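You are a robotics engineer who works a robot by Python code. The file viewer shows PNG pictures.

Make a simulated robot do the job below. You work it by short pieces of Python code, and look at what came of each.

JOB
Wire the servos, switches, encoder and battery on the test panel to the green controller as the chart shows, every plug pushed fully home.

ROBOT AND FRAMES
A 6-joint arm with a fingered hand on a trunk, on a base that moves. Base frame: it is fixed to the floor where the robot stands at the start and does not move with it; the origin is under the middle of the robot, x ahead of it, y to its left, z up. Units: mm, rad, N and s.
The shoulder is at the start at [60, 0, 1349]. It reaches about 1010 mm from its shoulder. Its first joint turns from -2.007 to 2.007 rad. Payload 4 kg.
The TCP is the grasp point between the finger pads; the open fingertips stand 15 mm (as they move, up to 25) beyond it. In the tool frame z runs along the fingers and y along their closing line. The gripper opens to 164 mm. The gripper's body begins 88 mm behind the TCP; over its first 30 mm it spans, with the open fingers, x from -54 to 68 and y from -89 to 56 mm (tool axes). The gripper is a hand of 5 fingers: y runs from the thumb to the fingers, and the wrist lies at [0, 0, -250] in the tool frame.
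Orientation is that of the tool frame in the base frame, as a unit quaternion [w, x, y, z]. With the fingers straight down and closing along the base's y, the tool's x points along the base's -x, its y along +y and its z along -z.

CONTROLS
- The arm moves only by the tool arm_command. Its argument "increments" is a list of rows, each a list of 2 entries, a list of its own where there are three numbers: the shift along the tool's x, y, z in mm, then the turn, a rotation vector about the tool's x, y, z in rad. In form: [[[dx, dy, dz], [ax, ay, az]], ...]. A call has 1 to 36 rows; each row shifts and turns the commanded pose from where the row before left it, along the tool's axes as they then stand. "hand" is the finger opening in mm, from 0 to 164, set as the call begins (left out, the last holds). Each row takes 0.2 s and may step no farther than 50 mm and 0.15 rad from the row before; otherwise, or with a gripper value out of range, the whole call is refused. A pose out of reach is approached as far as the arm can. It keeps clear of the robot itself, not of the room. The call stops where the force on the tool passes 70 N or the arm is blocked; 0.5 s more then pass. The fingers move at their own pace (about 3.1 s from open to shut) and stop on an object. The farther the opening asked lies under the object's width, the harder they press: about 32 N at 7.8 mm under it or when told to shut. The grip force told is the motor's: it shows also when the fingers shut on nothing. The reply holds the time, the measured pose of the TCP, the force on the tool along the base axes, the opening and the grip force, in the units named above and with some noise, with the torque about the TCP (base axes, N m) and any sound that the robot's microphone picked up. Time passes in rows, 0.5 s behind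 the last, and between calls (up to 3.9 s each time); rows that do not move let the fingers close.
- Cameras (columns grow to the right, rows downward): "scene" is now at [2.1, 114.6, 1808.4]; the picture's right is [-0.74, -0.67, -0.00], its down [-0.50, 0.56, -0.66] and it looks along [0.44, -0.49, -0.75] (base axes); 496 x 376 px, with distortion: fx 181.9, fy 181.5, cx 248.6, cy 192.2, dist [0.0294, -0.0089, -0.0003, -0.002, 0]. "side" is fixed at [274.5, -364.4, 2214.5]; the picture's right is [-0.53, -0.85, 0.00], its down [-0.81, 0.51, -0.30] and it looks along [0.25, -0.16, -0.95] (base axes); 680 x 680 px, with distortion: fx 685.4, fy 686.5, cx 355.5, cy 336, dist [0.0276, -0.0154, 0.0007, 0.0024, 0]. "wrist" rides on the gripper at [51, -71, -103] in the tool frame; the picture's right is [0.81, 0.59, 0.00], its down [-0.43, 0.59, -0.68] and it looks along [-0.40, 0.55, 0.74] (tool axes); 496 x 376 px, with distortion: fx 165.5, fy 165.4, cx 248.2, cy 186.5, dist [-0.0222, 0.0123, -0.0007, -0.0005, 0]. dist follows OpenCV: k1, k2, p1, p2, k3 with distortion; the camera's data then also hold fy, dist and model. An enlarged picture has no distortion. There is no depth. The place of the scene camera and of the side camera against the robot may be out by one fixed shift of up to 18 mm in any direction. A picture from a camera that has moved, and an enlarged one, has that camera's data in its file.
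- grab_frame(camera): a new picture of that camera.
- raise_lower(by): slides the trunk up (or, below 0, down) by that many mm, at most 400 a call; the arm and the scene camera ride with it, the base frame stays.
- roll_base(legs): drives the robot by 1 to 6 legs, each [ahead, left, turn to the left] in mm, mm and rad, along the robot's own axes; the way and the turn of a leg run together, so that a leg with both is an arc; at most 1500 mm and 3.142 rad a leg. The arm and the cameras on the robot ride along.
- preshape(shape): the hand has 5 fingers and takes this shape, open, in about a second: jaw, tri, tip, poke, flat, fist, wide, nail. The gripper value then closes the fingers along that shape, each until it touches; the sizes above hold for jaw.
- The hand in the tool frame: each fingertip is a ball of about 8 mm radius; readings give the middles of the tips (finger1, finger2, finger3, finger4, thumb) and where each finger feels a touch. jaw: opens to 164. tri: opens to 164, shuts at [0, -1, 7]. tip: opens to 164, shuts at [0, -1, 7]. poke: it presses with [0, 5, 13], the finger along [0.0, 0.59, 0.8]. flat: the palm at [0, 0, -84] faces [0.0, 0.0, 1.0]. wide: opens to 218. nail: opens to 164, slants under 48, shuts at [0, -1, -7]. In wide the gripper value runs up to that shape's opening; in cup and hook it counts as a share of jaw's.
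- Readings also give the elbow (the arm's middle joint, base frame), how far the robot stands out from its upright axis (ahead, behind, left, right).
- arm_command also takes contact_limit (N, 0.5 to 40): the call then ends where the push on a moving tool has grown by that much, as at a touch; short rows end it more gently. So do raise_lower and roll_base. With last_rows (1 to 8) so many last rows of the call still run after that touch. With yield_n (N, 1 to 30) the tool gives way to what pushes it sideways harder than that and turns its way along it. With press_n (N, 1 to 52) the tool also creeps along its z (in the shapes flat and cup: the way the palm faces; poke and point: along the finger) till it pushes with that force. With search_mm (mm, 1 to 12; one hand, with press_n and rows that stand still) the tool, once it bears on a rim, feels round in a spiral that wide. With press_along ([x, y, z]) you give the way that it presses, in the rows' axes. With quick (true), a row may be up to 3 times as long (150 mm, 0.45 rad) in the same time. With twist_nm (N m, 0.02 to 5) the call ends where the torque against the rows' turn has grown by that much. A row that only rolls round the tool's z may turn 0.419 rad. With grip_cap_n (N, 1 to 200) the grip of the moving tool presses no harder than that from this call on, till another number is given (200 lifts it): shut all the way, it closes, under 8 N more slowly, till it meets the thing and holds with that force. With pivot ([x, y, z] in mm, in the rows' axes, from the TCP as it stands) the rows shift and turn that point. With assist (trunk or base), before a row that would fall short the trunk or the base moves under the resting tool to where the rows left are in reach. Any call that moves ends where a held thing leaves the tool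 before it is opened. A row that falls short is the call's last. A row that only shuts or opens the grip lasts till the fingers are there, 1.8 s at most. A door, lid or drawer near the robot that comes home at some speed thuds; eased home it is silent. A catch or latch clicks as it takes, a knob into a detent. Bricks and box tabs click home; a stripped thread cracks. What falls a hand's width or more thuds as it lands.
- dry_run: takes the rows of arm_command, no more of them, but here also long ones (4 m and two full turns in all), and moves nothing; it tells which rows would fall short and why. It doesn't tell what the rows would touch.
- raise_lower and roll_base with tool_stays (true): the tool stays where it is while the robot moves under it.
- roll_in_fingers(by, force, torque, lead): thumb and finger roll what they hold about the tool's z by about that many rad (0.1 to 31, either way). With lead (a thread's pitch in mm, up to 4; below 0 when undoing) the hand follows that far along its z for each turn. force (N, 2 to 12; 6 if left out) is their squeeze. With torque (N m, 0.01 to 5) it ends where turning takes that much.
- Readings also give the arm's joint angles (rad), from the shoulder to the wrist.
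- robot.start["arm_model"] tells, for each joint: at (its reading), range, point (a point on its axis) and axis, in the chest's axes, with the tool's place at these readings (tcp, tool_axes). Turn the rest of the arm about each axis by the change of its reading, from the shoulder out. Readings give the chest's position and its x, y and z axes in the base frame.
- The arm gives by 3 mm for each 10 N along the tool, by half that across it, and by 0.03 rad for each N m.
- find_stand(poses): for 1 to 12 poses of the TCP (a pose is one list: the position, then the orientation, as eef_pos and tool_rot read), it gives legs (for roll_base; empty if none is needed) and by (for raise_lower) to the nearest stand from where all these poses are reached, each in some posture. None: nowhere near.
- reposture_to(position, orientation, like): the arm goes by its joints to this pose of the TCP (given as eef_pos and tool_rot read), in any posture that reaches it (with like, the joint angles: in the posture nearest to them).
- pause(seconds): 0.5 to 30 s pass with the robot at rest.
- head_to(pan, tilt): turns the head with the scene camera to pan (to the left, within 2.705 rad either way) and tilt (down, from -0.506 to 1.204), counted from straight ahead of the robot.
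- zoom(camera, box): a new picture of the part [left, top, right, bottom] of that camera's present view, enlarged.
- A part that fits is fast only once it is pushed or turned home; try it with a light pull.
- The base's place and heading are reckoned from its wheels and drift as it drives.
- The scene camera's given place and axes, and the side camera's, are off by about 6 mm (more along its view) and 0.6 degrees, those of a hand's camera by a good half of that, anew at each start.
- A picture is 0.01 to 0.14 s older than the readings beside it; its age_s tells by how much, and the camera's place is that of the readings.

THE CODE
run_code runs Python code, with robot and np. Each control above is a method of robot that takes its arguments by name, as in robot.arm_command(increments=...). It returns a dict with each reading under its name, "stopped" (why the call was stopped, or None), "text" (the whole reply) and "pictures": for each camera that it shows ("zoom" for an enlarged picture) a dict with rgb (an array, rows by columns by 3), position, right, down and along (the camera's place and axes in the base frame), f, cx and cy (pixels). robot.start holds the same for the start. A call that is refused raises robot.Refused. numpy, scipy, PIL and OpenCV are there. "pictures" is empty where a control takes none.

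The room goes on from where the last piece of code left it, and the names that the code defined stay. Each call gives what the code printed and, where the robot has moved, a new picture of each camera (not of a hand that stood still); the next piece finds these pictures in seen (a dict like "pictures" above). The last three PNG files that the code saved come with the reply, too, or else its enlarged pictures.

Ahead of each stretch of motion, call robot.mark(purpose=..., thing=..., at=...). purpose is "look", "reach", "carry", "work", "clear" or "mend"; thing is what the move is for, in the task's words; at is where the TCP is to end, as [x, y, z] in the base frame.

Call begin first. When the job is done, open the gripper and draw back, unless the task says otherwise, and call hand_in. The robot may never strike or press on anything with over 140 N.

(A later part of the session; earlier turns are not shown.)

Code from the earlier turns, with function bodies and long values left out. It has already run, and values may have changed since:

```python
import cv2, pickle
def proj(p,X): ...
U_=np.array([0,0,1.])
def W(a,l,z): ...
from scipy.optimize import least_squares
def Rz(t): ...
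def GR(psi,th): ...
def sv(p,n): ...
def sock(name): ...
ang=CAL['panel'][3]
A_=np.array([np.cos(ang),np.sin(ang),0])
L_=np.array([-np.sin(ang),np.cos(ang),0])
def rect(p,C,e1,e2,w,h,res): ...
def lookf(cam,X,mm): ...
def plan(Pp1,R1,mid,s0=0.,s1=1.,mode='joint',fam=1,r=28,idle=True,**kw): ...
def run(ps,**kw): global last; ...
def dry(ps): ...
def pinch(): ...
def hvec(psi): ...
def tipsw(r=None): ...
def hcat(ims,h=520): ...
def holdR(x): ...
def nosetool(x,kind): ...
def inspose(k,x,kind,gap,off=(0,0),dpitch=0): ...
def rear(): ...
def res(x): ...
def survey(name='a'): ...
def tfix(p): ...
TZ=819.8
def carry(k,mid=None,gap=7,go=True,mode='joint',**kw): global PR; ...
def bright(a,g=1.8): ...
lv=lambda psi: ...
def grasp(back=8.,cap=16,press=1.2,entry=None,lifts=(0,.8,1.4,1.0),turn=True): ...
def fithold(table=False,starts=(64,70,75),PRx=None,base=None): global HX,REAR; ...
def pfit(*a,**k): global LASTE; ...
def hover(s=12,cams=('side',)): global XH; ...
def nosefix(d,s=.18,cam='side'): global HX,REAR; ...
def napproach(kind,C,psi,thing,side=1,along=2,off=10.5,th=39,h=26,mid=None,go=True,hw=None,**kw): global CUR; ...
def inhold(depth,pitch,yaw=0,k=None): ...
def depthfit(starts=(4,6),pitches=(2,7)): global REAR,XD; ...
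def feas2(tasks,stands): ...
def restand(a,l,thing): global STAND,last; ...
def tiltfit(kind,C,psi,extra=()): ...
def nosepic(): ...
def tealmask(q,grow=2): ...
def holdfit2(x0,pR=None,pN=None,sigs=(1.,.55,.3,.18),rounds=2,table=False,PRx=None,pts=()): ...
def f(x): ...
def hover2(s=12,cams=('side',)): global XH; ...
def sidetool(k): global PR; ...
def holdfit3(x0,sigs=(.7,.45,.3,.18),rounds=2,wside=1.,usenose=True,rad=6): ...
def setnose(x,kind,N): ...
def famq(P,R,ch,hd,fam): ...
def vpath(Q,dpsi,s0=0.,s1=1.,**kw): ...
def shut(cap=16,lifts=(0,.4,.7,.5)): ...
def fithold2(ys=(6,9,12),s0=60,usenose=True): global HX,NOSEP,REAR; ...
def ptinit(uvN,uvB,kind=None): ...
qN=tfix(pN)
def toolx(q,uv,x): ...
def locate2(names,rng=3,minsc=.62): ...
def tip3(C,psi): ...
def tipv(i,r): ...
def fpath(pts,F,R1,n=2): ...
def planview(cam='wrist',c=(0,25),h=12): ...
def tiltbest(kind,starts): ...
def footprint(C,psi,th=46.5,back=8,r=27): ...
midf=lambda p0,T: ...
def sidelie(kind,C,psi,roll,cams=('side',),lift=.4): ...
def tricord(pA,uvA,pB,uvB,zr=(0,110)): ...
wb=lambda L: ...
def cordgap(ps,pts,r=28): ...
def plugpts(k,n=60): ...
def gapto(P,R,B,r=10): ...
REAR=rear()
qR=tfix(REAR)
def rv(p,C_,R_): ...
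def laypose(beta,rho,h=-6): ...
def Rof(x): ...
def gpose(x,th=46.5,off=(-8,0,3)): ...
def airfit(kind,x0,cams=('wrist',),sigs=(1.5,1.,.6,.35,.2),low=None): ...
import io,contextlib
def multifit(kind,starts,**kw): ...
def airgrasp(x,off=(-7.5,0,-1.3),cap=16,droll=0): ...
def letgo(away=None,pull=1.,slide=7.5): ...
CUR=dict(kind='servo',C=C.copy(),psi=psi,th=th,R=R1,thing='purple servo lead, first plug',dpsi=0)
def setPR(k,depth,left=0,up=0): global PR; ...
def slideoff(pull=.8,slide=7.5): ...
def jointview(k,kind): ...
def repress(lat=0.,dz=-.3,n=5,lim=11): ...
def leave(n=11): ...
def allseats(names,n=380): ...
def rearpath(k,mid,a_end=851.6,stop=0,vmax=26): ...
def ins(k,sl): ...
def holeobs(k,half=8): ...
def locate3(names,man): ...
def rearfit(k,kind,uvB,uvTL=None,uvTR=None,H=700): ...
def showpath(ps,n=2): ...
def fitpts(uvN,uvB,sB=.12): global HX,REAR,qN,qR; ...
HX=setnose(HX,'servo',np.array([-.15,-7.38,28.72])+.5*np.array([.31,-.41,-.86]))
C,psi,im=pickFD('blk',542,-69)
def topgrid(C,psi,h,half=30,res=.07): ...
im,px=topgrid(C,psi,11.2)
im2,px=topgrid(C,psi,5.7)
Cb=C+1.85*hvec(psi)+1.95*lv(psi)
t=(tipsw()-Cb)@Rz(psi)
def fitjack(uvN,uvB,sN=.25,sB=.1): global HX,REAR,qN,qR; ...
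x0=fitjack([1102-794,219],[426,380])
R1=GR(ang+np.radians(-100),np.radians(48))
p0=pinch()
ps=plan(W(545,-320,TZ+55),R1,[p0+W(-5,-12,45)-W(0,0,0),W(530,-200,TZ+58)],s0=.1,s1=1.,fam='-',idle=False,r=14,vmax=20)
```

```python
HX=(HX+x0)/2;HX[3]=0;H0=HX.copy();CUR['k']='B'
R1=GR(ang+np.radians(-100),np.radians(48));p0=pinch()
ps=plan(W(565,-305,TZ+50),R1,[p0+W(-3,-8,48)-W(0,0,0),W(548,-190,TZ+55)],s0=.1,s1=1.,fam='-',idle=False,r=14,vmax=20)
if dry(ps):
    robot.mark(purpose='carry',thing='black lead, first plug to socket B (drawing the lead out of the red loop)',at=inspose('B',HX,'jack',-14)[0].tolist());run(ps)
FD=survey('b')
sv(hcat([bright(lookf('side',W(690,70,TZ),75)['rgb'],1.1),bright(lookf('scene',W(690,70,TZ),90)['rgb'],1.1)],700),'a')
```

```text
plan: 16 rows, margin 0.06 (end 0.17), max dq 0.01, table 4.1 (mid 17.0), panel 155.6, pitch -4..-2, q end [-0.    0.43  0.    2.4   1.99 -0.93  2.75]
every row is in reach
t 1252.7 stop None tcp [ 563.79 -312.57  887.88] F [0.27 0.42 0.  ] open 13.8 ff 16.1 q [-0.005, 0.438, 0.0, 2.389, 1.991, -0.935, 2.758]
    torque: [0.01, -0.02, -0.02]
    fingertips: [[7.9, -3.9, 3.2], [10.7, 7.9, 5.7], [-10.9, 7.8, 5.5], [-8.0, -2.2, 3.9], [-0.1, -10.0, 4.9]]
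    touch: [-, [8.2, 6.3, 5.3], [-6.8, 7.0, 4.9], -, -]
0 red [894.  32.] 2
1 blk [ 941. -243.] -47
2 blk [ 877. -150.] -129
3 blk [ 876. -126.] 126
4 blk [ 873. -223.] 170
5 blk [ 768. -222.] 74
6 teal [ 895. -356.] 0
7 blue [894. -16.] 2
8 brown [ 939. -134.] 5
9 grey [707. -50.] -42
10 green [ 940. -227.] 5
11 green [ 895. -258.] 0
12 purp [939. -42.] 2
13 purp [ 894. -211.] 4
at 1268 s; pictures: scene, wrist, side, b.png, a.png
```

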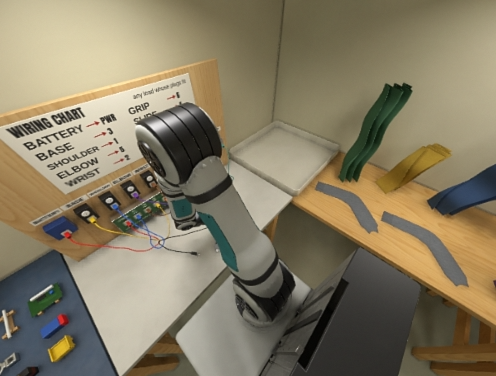

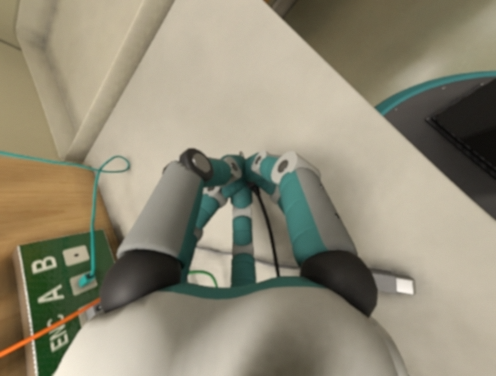

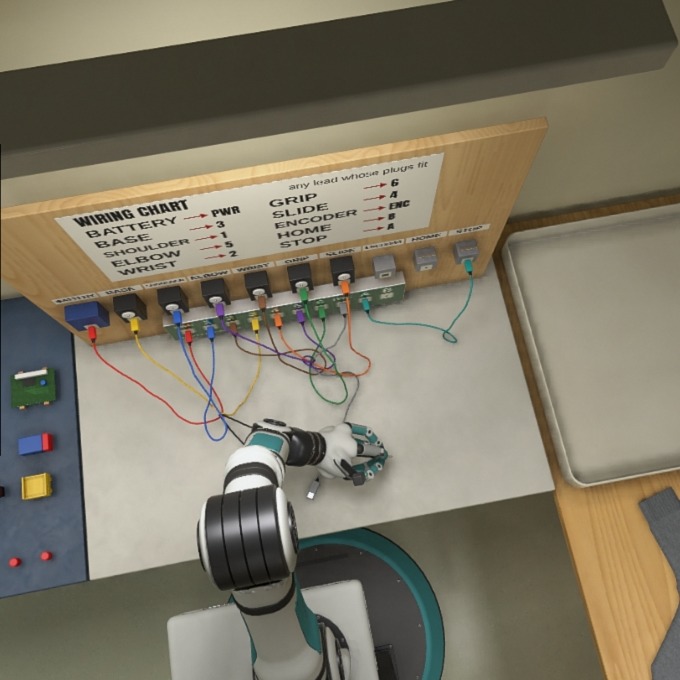

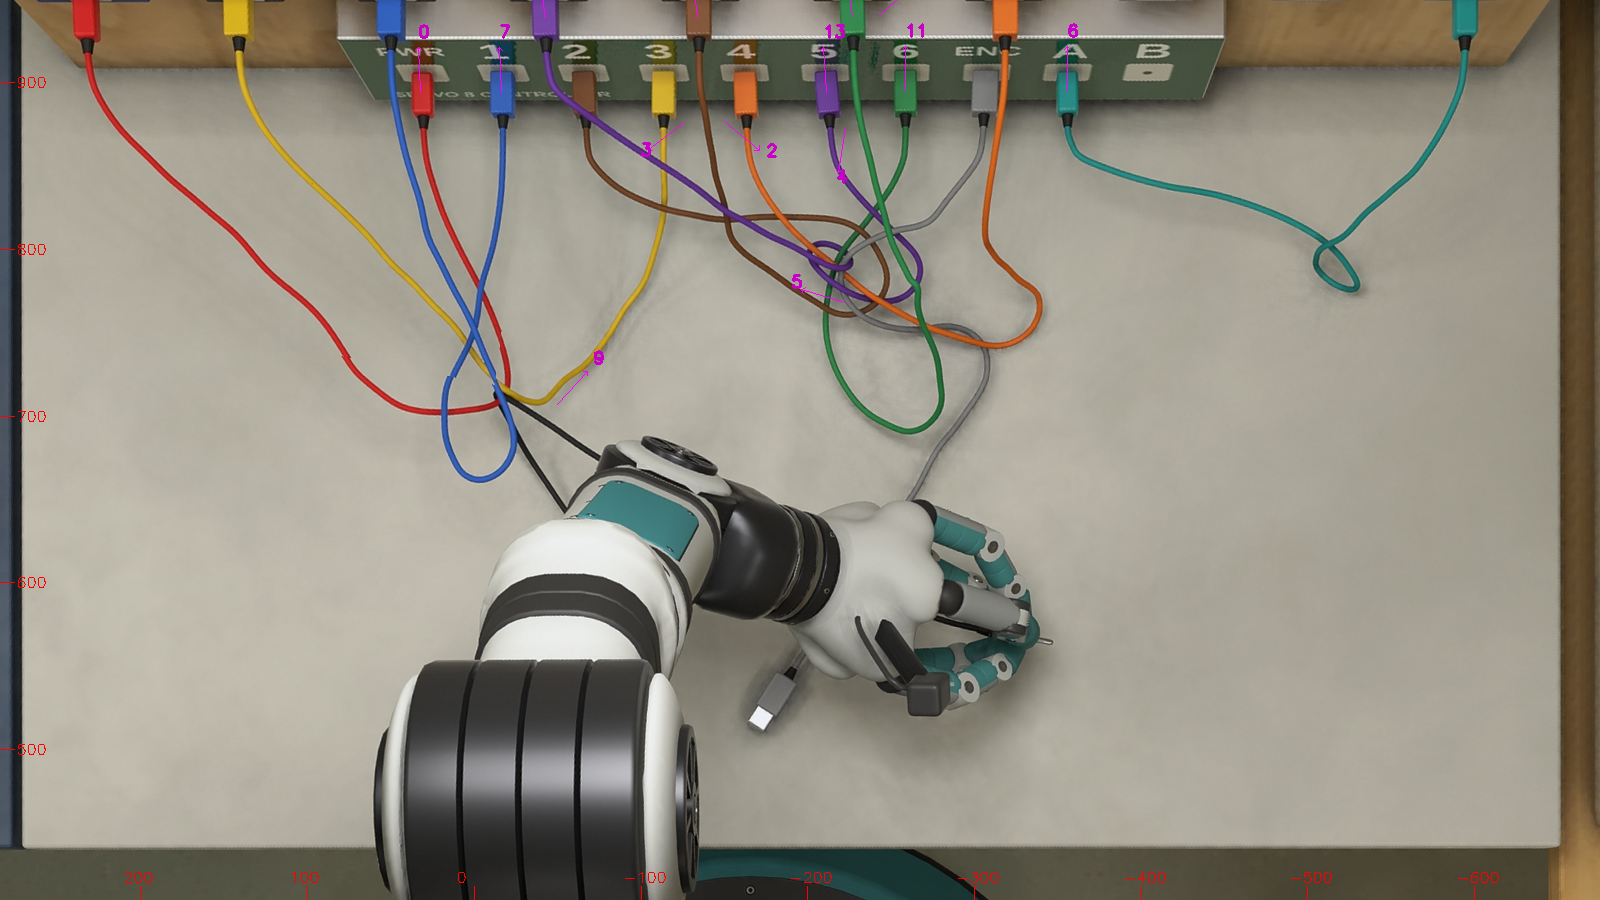

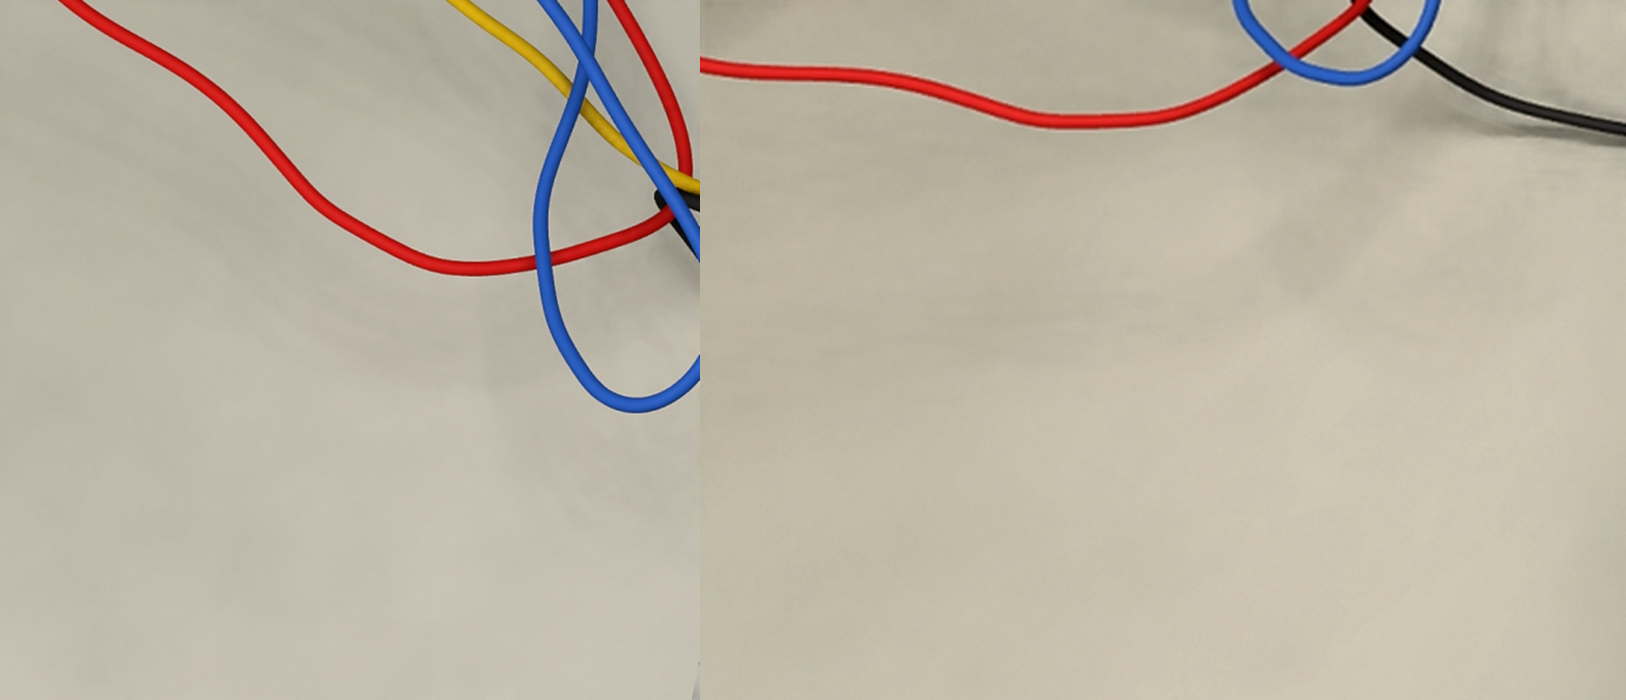

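```python
R1=GR(ang+np.radians(-97),np.radians(48));p0=pinch();T1=W(588,-405,TZ+55)
ps=plan(T1,R1,[p0+(T1-p0)/3,p0+(T1-p0)*2/3],s0=.0,s1=1.,fam='-',idle=False,r=14,vmax=5,ramp=1)
run(ps,contact_limit=2.5)
FD=survey('b')
sv(hcat([bright(lookf('side',W(690,-30,TZ+20),75)['rgb'],1.1),bright(lookf('scene',W(690,-30,TZ+20),90)['rgb'],1.1)],700),'a')
```

```text
plan: 22 rows, margin 0.17 (end 0.25), max dq 0.00, table 42.4 (mid 42.9), panel 197.6, pitch -2..-2, q end [ 0.26  0.46  0.    2.32  1.76 -0.85  2.65]
t 1275.6 stop None tcp [ 587.41 -410.97  893.52] F [ 0.22 -0.02 -0.4 ] open 13.8 ff 16.0 q [0.258, 0.459, 0.0, 2.313, 1.772, -0.85, 2.642]
    torque: [-0.02, -0.04, 0.04]
    fingertips: [[7.9, -3.9, 3.2], [10.7, 7.9, 5.7], [-10.9, 7.8, 5.5], [-8.5, -2.1, 2.6], [-0.1, -10.0, 4.9]]
    touch: [-, [7.9, 5.6, 5.0], [-6.7, 6.1, 5.1], -, -]
0 red [894.  32.] 5
1 blk [ 940. -243.] -45
2 blk [ 876. -126.] 128
3 blk [ 877. -150.] -130
4 blk [ 877. -245.] -121
5 blk [ 873. -223.] 169
6 blk [ 768. -222.] 74
7 blk [ 689. -283.] -41
8 blk [ 491. -182.] -109
9 blk [ 454. -171.] -100
10 yel [ 894. -113.] 1
11 teal [ 895. -356.] 0
12 blue [894. -16.] 1
13 brown [ 940. -133.] -4
14 grey [ 810. -211.] 84
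15 grey [507. -77.] -96
16 grey [489. -72.] -112
17 grey [ 480. -179.] -113
18 grey [ 464. -175.] 84
19 grey [450. -15.] 88
20 green [ 940. -227.] 5
21 green [ 895. -258.] 0
22 purp [939. -42.] 2
23 purp [ 894. -211.] 4
at 1289 s; pictures: scene, wrist, side, b.png, a.png
```

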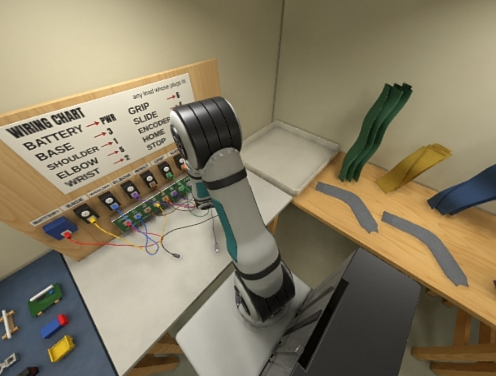

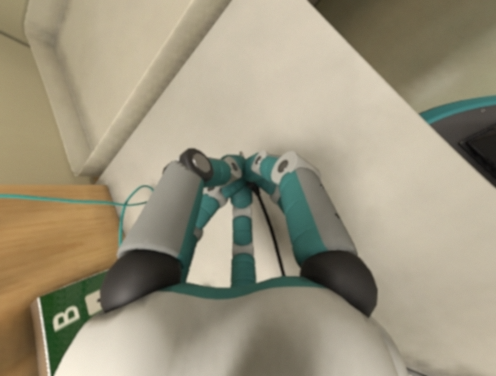

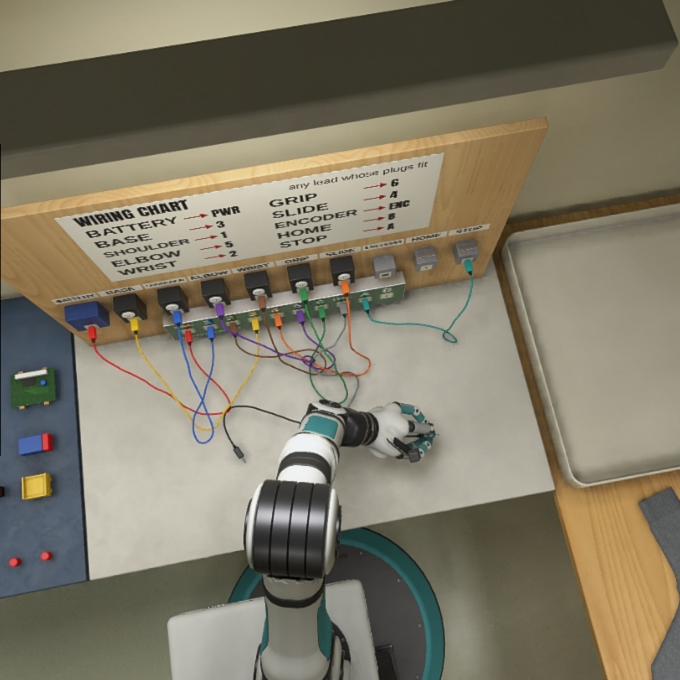

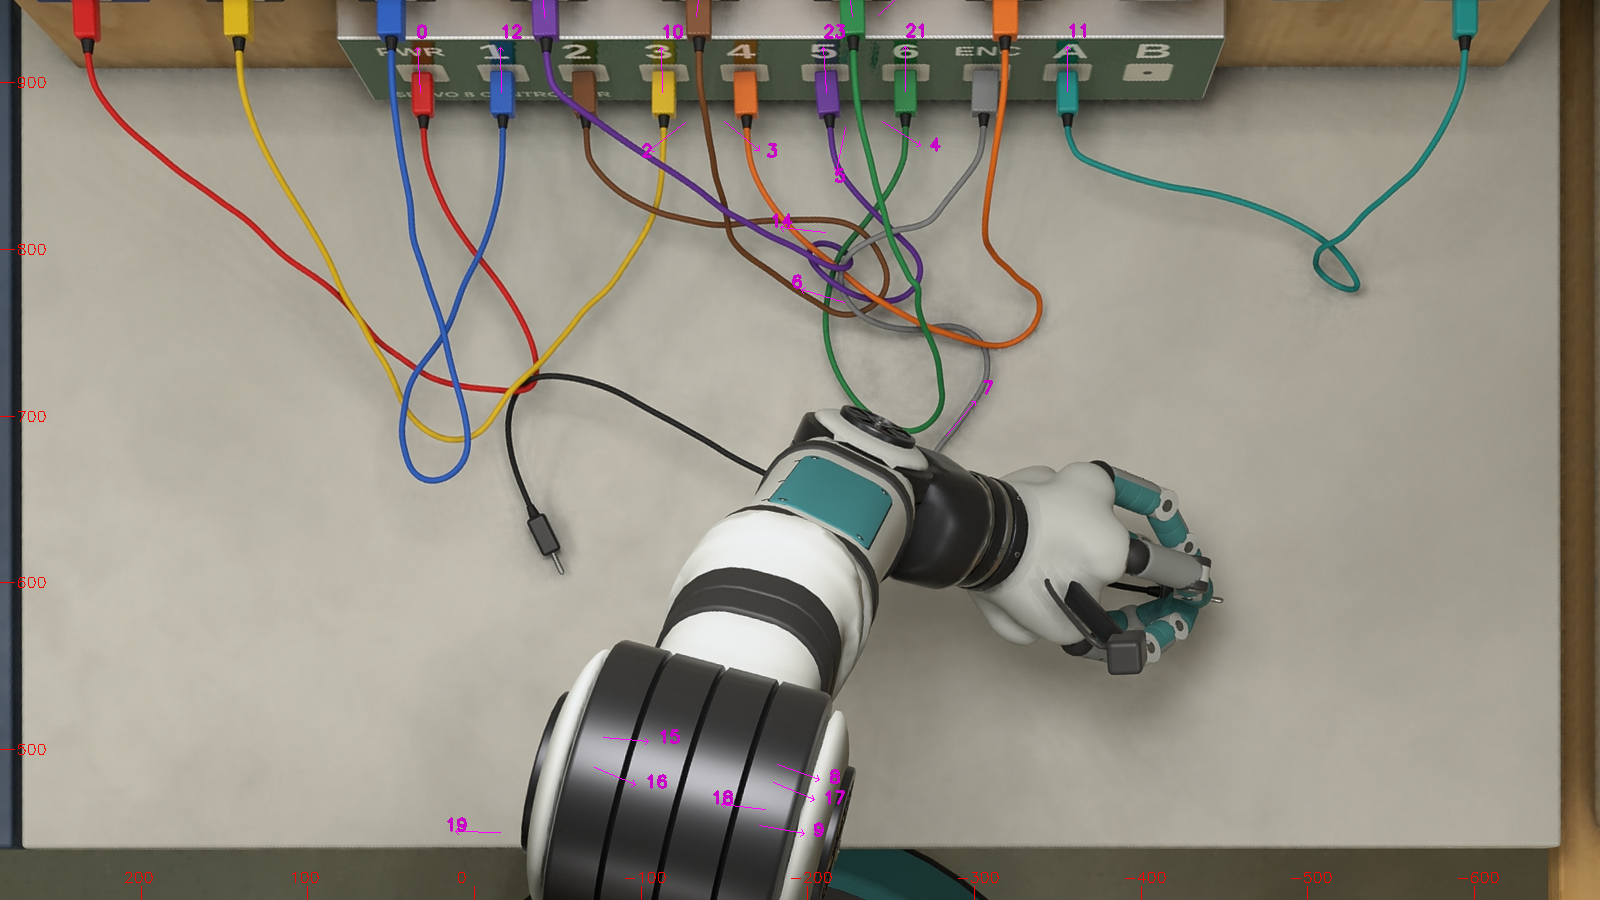

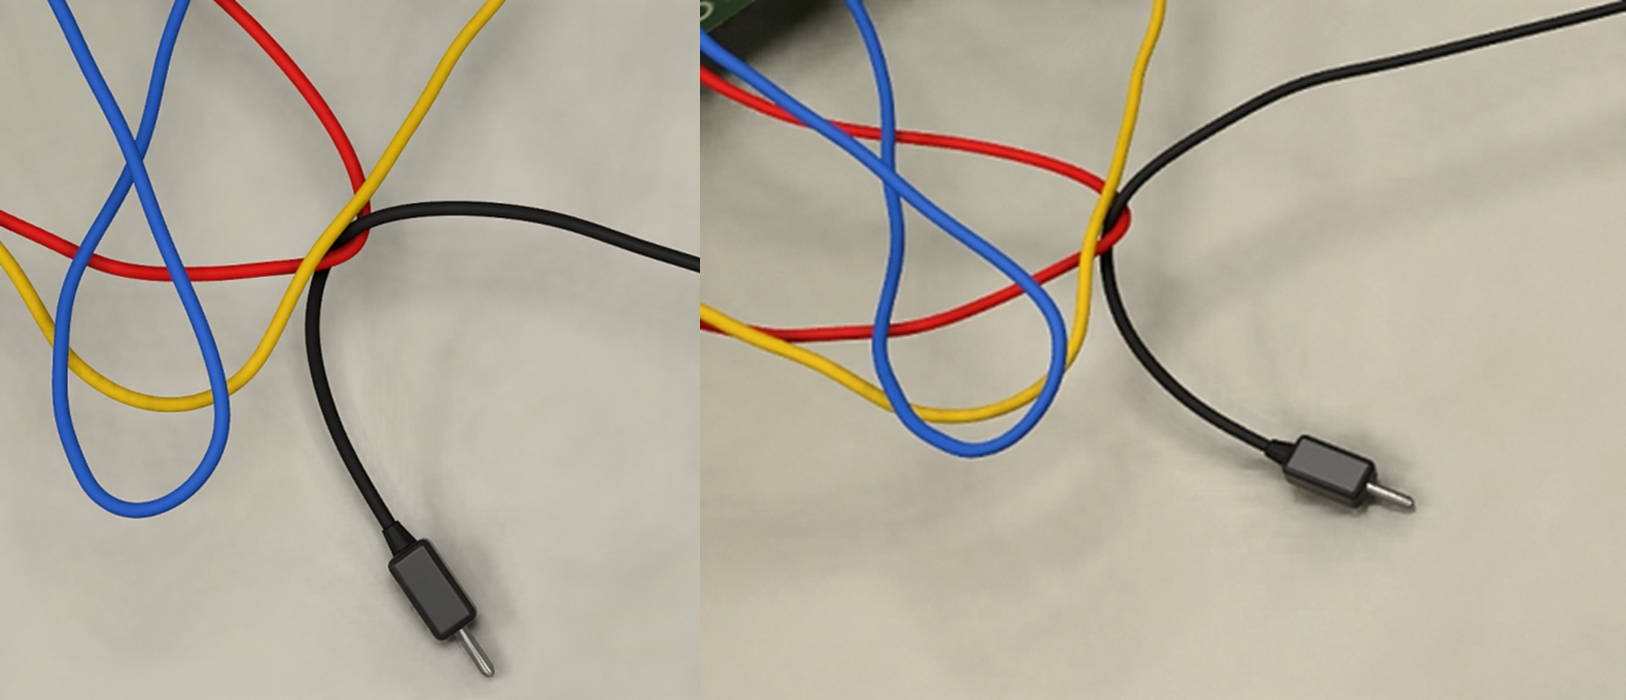

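```python
R1=GR(ang+np.radians(-90),np.radians(48));p0=pinch();T1=W(612,-555,TZ+68)
ps=plan(T1,R1,[p0+(T1-p0)/3,p0+(T1-p0)*2/3],s0=.0,s1=1.,fam='-',idle=False,r=14,vmax=5,ramp=1)
if dry(ps): run(ps,contact_limit=2.5)
with contextlib.redirect_stdout(io.StringIO()): FD=survey('b')
sv(hcat([bright(lookf('side',W(700,-50,TZ+20),75)['rgb'],1.1),bright(lookf('scene',W(700,-50,TZ+20),90)['rgb'],1.1)],700),'a')
```

```text
plan: 32 rows, margin 0.25 (end 0.44), max dq 0.00, table 48.1 (mid 49.5), panel 183.7, pitch -3..-2, q end [ 0.6   0.53  0.    2.12  1.49 -0.66  2.45]
every row is in reach
t 1297.6 stop None tcp [ 611.55 -563.71  906.23] F [ 0.73  2.   -0.4 ] open 13.8 ff 16.3 q [0.599, 0.522, 0.0, 2.114, 1.513, -0.656, 2.431]
    torque: [0.02, 0.01, -0.02]
    fingertips: [[8.2, -1.9, 3.1], [10.7, 7.9, 5.7], [-10.9, 7.8, 5.5], [-7.1, -1.8, 3.3], [-0.1, -10.0, 4.9]]
    touch: [-, [7.9, 5.6, 4.9], [-6.8, 5.8, 5.7], -, -]
at 1312 s; pictures: scene, wrist, side, b.png, a.png
```

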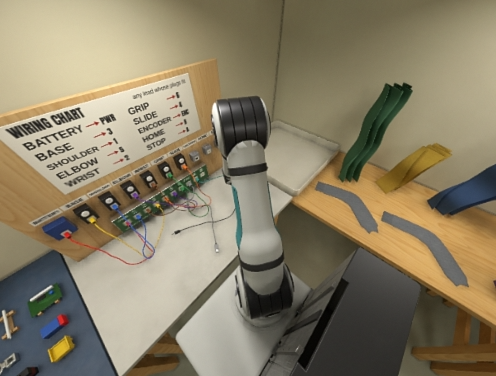

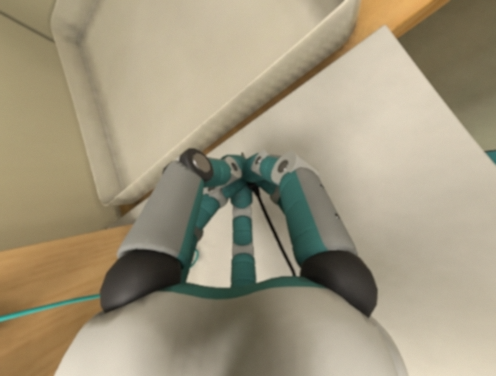

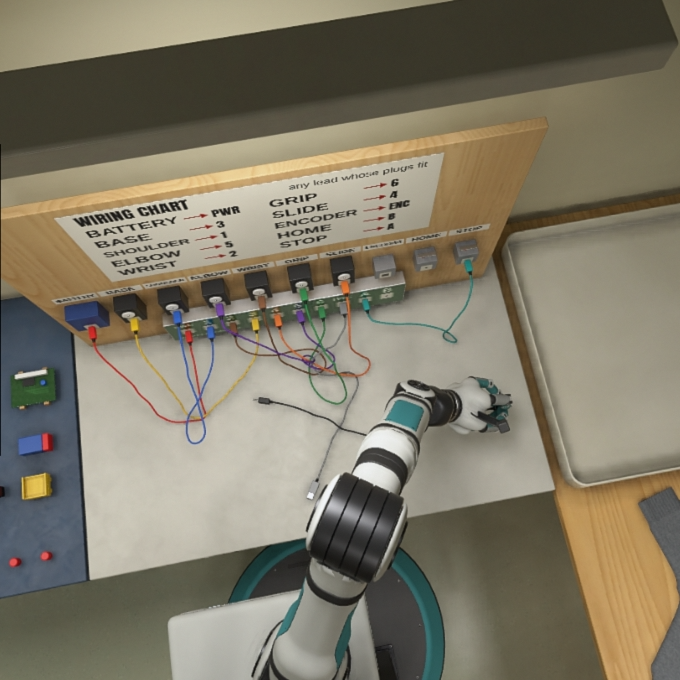

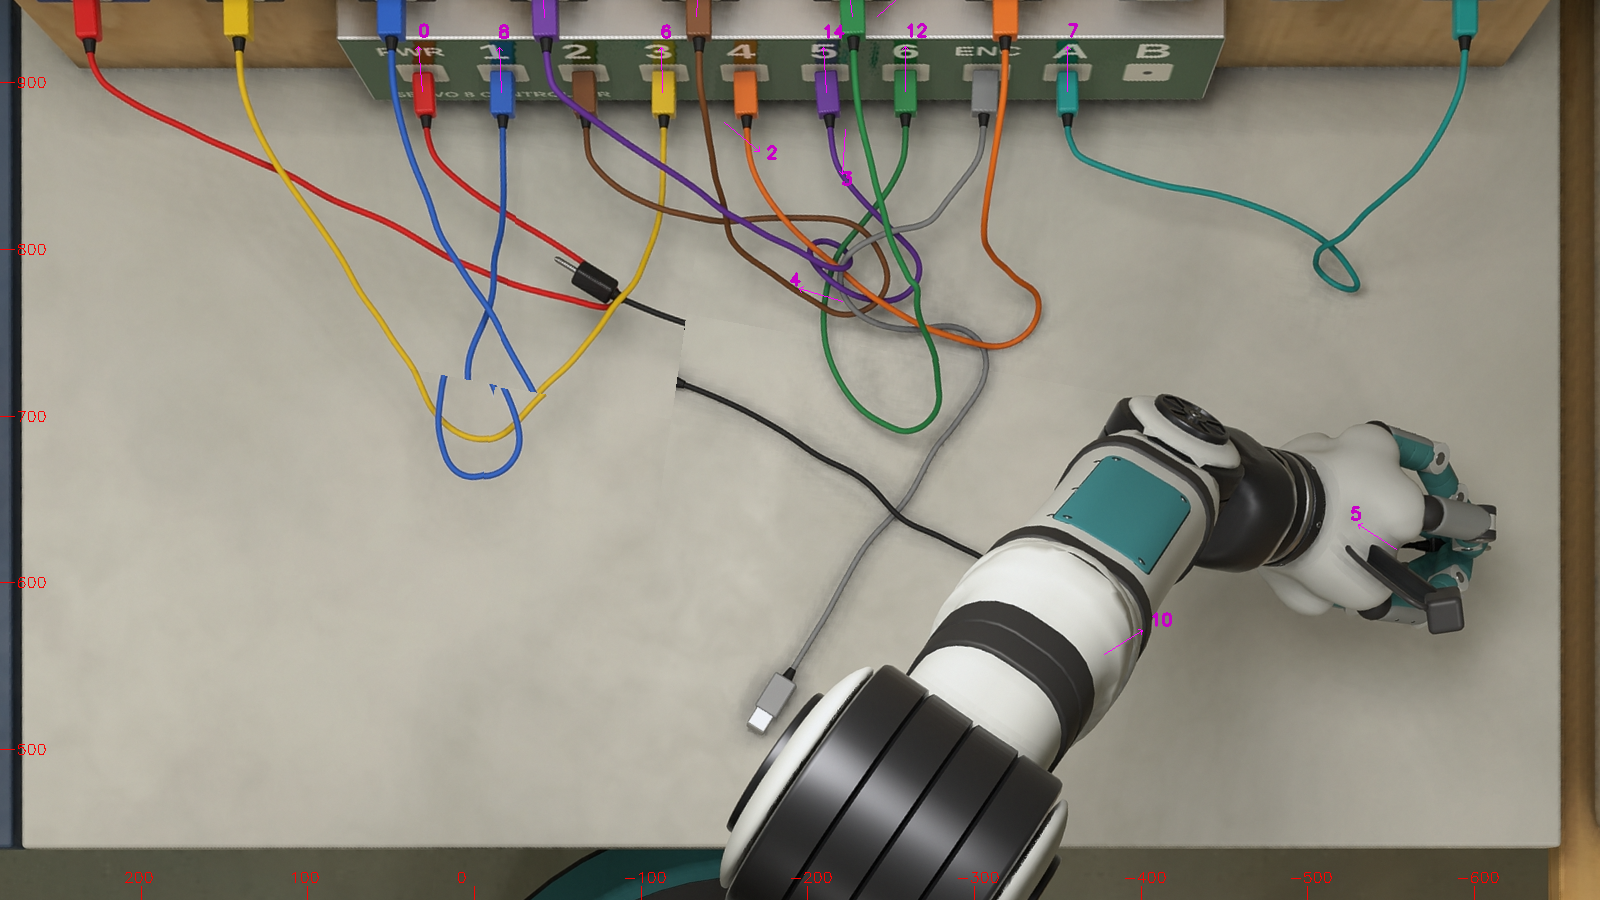

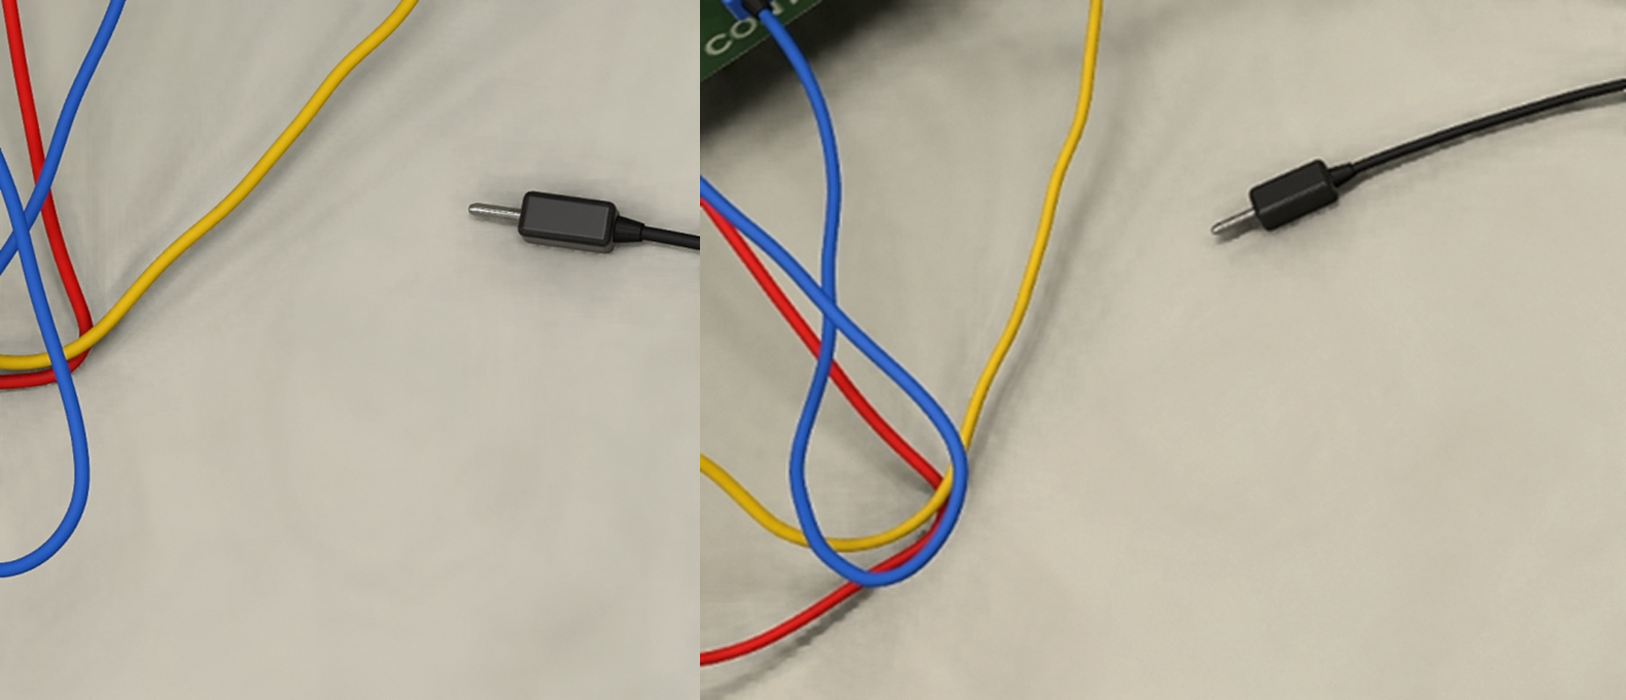

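```python
sv(allseats(['BATTERY','PWR','BASE','3','1']),'b')
sv(hcat([bright(rear()['rgb'],1.3),nosepic()],600),'a')
with contextlib.redirect_stdout(io.StringIO()): FD=survey('c')
```

```text
BATTERY gap -0.17 top edge 0.32 pitch, yaw [5.  3.3] 0.28
PWR gap -0.08 top edge 0.26 pitch, yaw [3.7 2.4] 0.26
BASE gap -0.25 top edge -0.09 pitch, yaw [2.2 0.5] 0.19
3 gap -0.1 top edge 0.33 pitch, yaw [ 4.7 -0.8] 0.24
1 gap -0.04 top edge 0.28 pitch, yaw [ 3.5 -0.8] 0.16
at 1336 s; pictures: b.png, a.png, c.png
```

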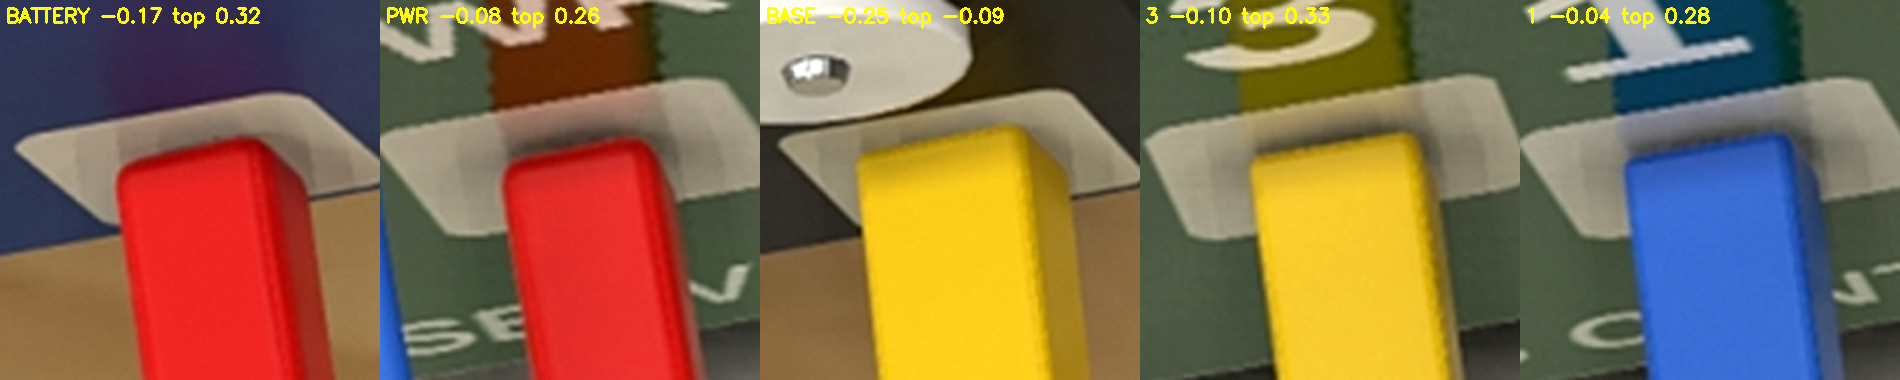

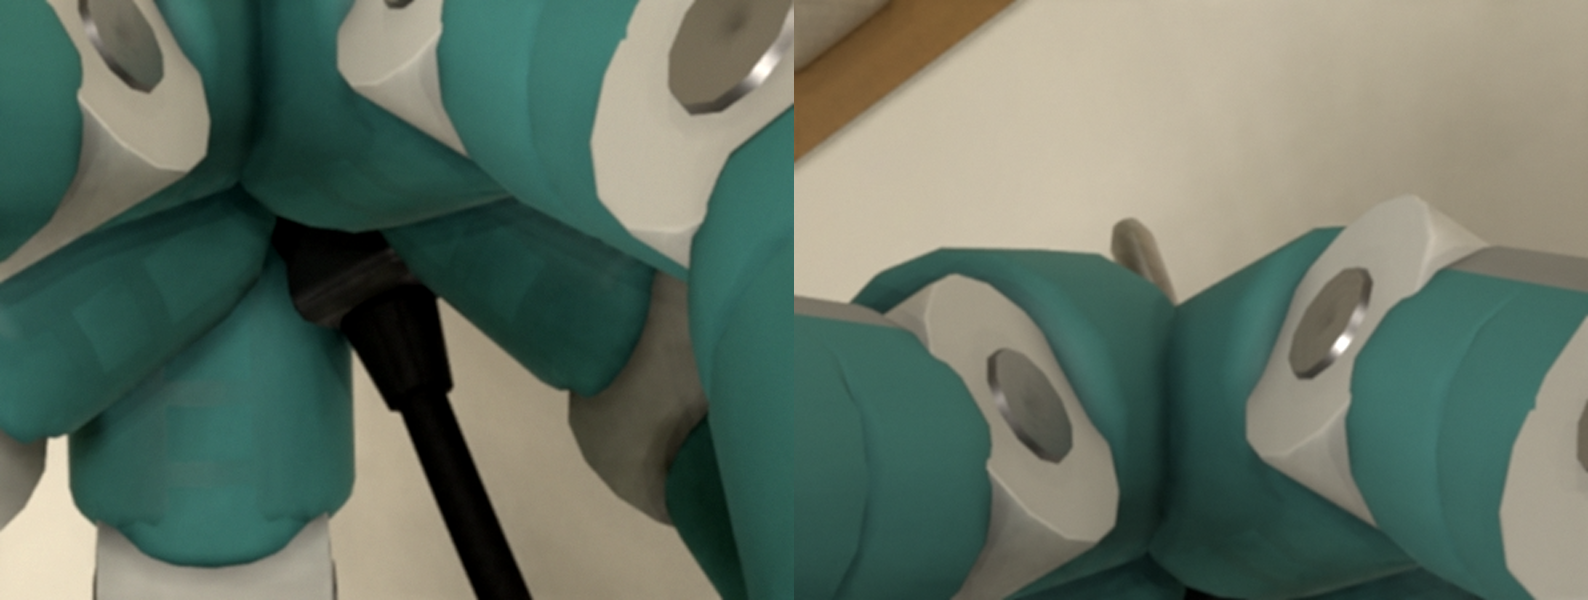

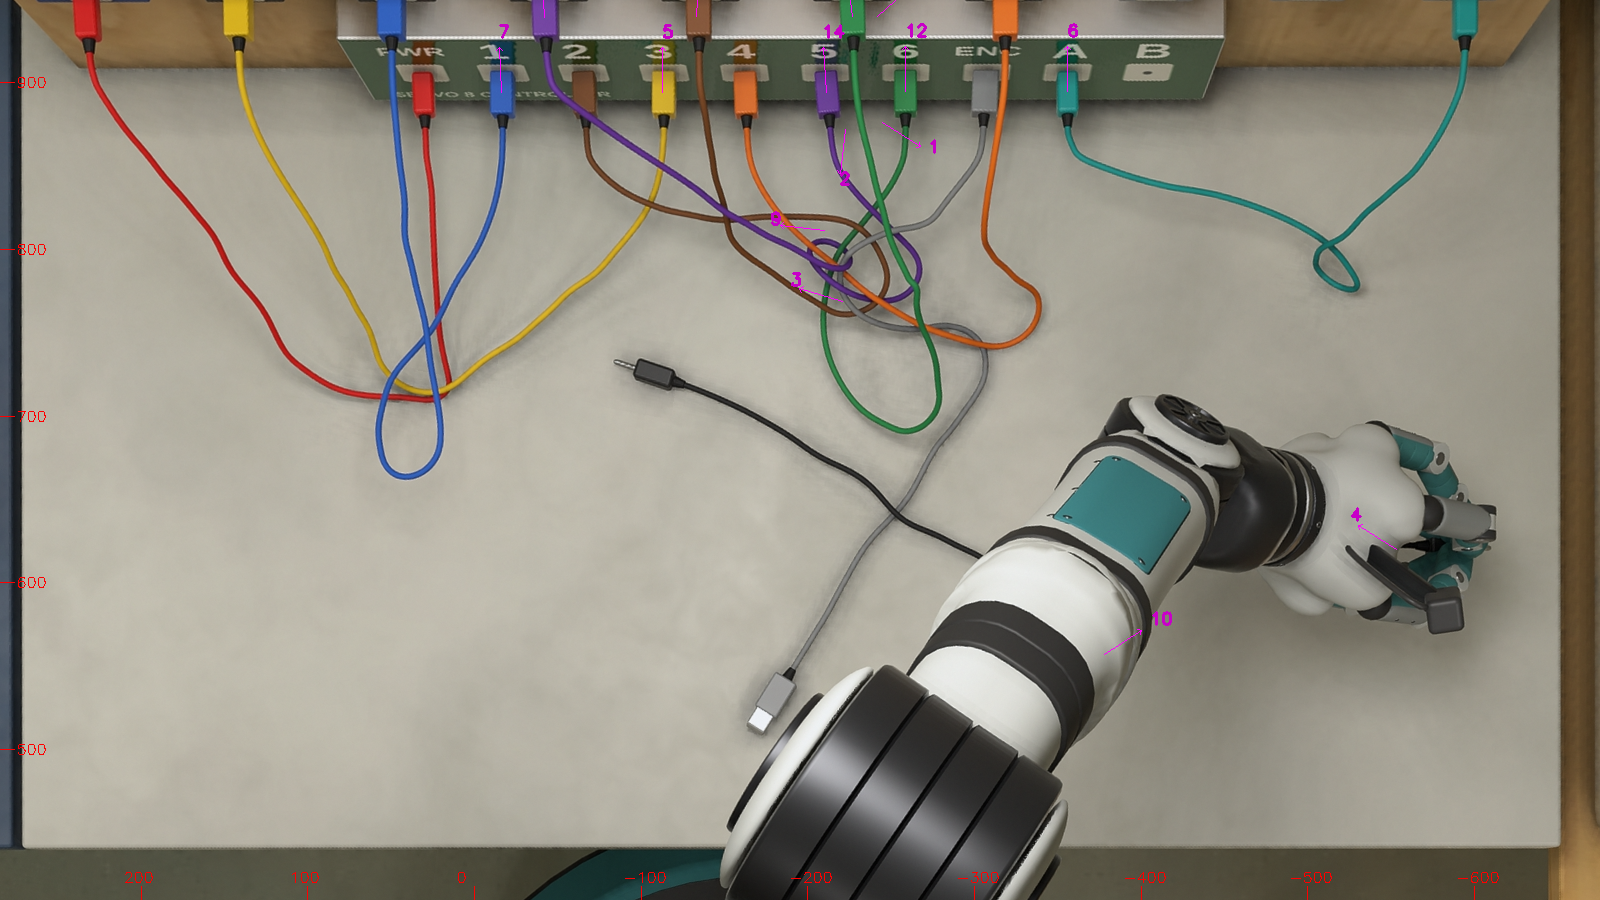

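```python
x0=fitjack([1128-794,235],[420,396])
HX=(HX+x0)/2;HX[3]=0;H0=HX.copy();print(np.degrees(HX[3:]))
ps=carry('B',mid=lambda p0,T:[p0+W(40,75,25)-W(0,0,0),T-110*A_-3*L_+28*U_],gap=9,s0=.0,s1=.85,fam='+',go=False);showpath(ps,2)
sv(hcat([bright(lookf('side',W(820,-420,TZ+40),70)['rgb'],1.1),bright(lookf('wrist',W(820,-420,TZ+40),80)['rgb'],1.1)],600),'b')
```

```text
init [ 0.13  6.58 11.98] [ 0.   54.83 -0.54] [ 0.37 -8.39 33.23] [-0.04  0.07  0.01 -0.05  0.05  0.   -0.24]
hold [ 1.06  5.28 10.06] roll,slant,yaw [ 3.65 58.78  1.  ] nose [ 0.6  -8.2  32.29] priors [ 2.22  0.98  2.   -0.23 -0.87] [(3244, 0.128), (1063, 0.039)] low 68.25 sd [0.06 0.09 0.13] [1.21 0.17 0.1 ]
[ 0.   56.8   0.23]
plan: 19 rows, margin 0.36 (end 0.55), max dq 0.04, table 57.9 (mid 65.4), panel 11.3, pitch -17..7, q end [0.61 0.64 0.   2.02 2.21 0.64 0.46]
every row is in reach
[ 614. -560.  907.] wrist [ 612. -378. 1078.] head -89 slant 47
[ 629. -539.  913.] wrist [ 606. -373. 1099.] head -82 slant 42
[ 649. -514.  918.] wrist [ 597. -375. 1119.] head -69 slant 36
[ 670. -491.  921.] wrist [ 586. -381. 1129.] head -53 slant 34
[ 691. -470.  923.] wrist [ 575. -388. 1129.] head -35 slant 34
[ 714. -450.  924.] wrist [ 568. -395. 1120.] head -21 slant 39
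[ 739. -430.  924.] wrist [ 565. -399. 1101.] head -10 slant 45
[ 770. -412.  921.] wrist [ 572. -401. 1074.] head -3 slant 52
[ 816. -398.  912.] wrist [ 607. -397. 1049.] head 0 slant 57
[ 841. -396.  906.] wrist [ 631. -395. 1043.] head 0 slant 57
at 1342 s; pictures: scene, wrist, side, a.png, b.png
```

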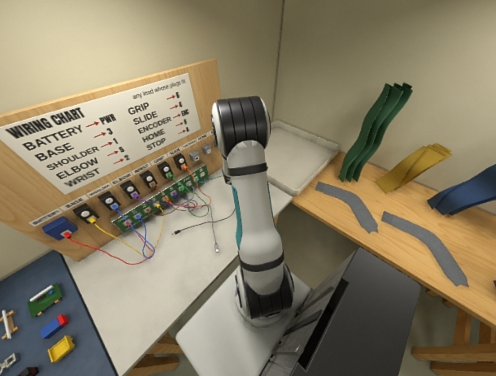

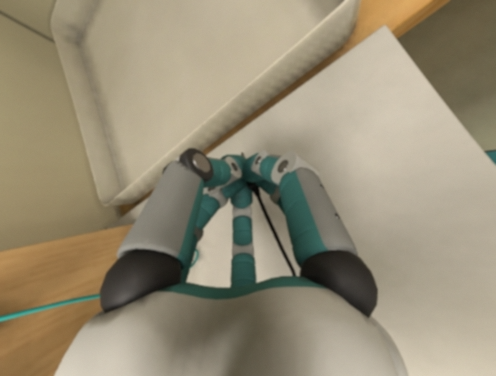

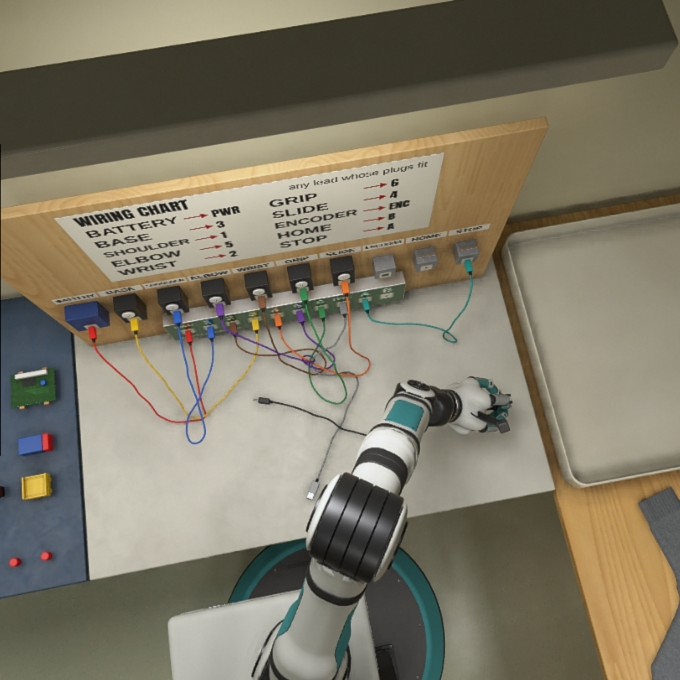

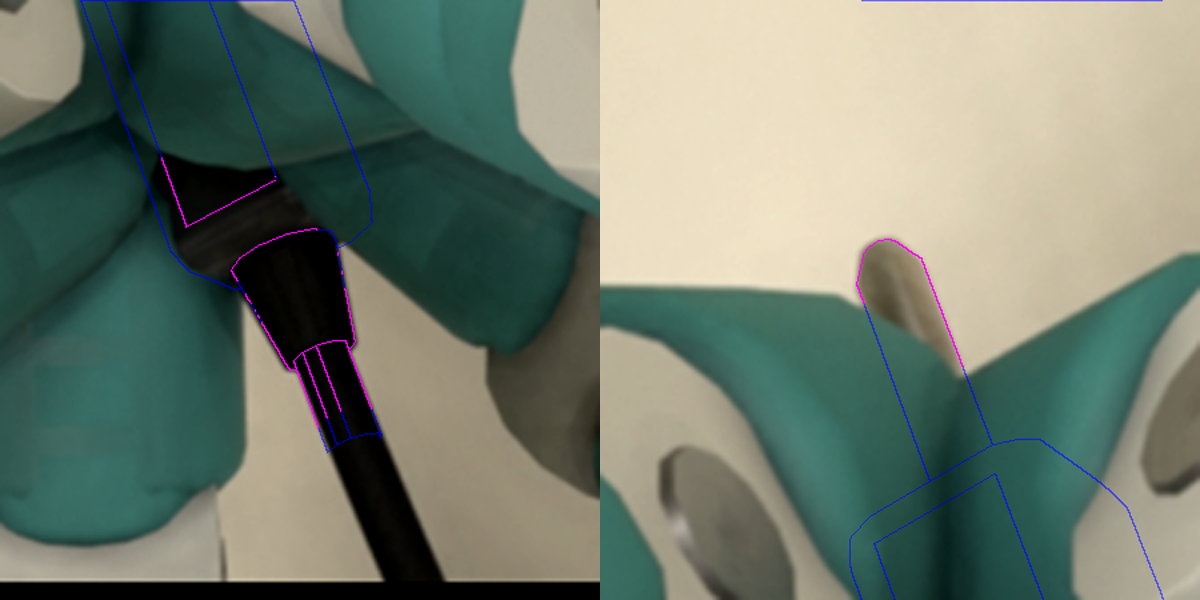

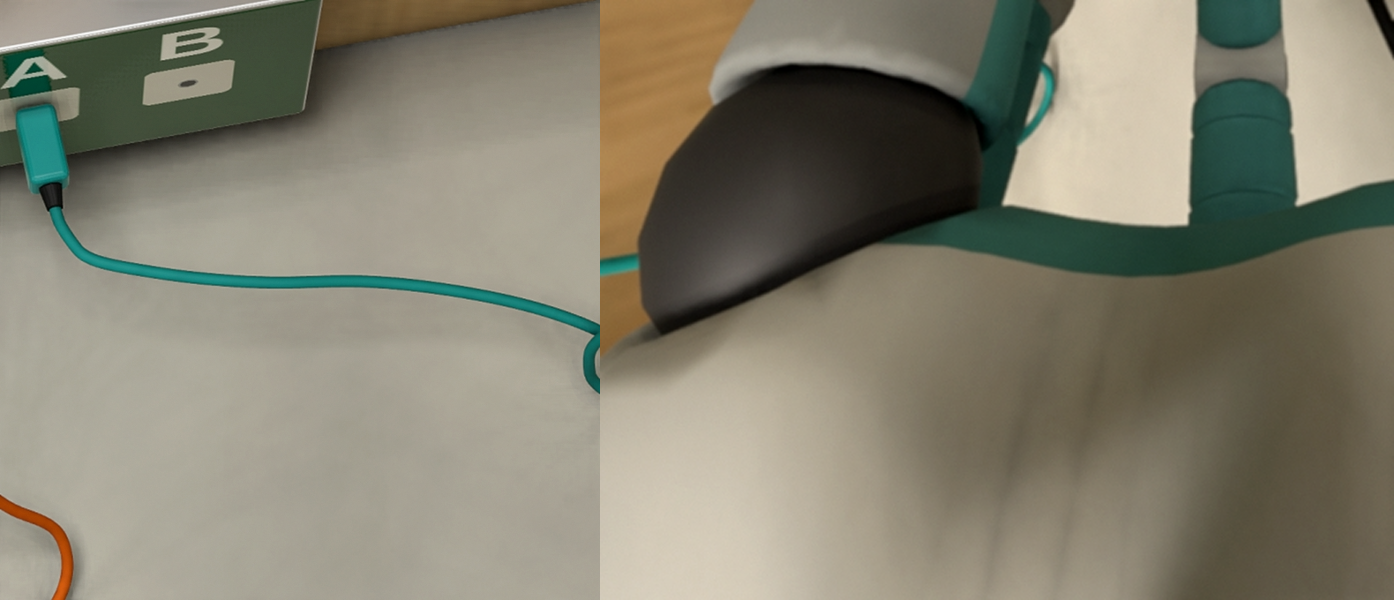

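```python
ps=carry('B',mid=lambda p0,T:[p0+W(40,75,25)-W(0,0,0),T-110*A_-3*L_+28*U_],gap=9,s0=.0,s1=.85,fam='+',go=True)
sv(hcat([bright(rear()['rgb'],1.3),nosepic()],600),'a')
sv(bright(lookf('side',sock('B')-10*A_,18)['rgb'],1.2),'b')
```

```text
plan: 19 rows, margin 0.36 (end 0.55), max dq 0.04, table 57.9 (mid 65.4), panel 11.3, pitch -17..7, q end [0.61 0.64 0.   2.02 2.21 0.64 0.46]
every row is in reach
t 1348.3 stop None tcp [ 839.   -394.32  905.38] F [-0.32 -0.01 -0.3 ] open 13.8 ff 15.8 q [0.602, 0.639, 0.0, 2.023, 2.215, 0.639, 0.457]
    torque: [0.01, 0.03, -0.02]
    fingertips: [[8.2, -1.9, 3.1], [10.7, 7.9, 5.7], [-10.9, 7.8, 5.5], [-7.1, -1.8, 3.3], [-0.1, -10.0, 4.9]]
    touch: [-, [8.2, 6.1, 5.4], [-7.3, 6.4, 4.6], -, -]
located by ['B'] shift [0.3  0.15 0.27] turn mrad [-0.02 -0.05  0.03] sd [0.68 0.18 0.83] chi 0.03
nose in, left, up [-10.28   1.54  -0.84] yaw, pitch [ 0.26 -0.08]
at 1353 s; pictures: scene, wrist, side, a.png, b.png
```

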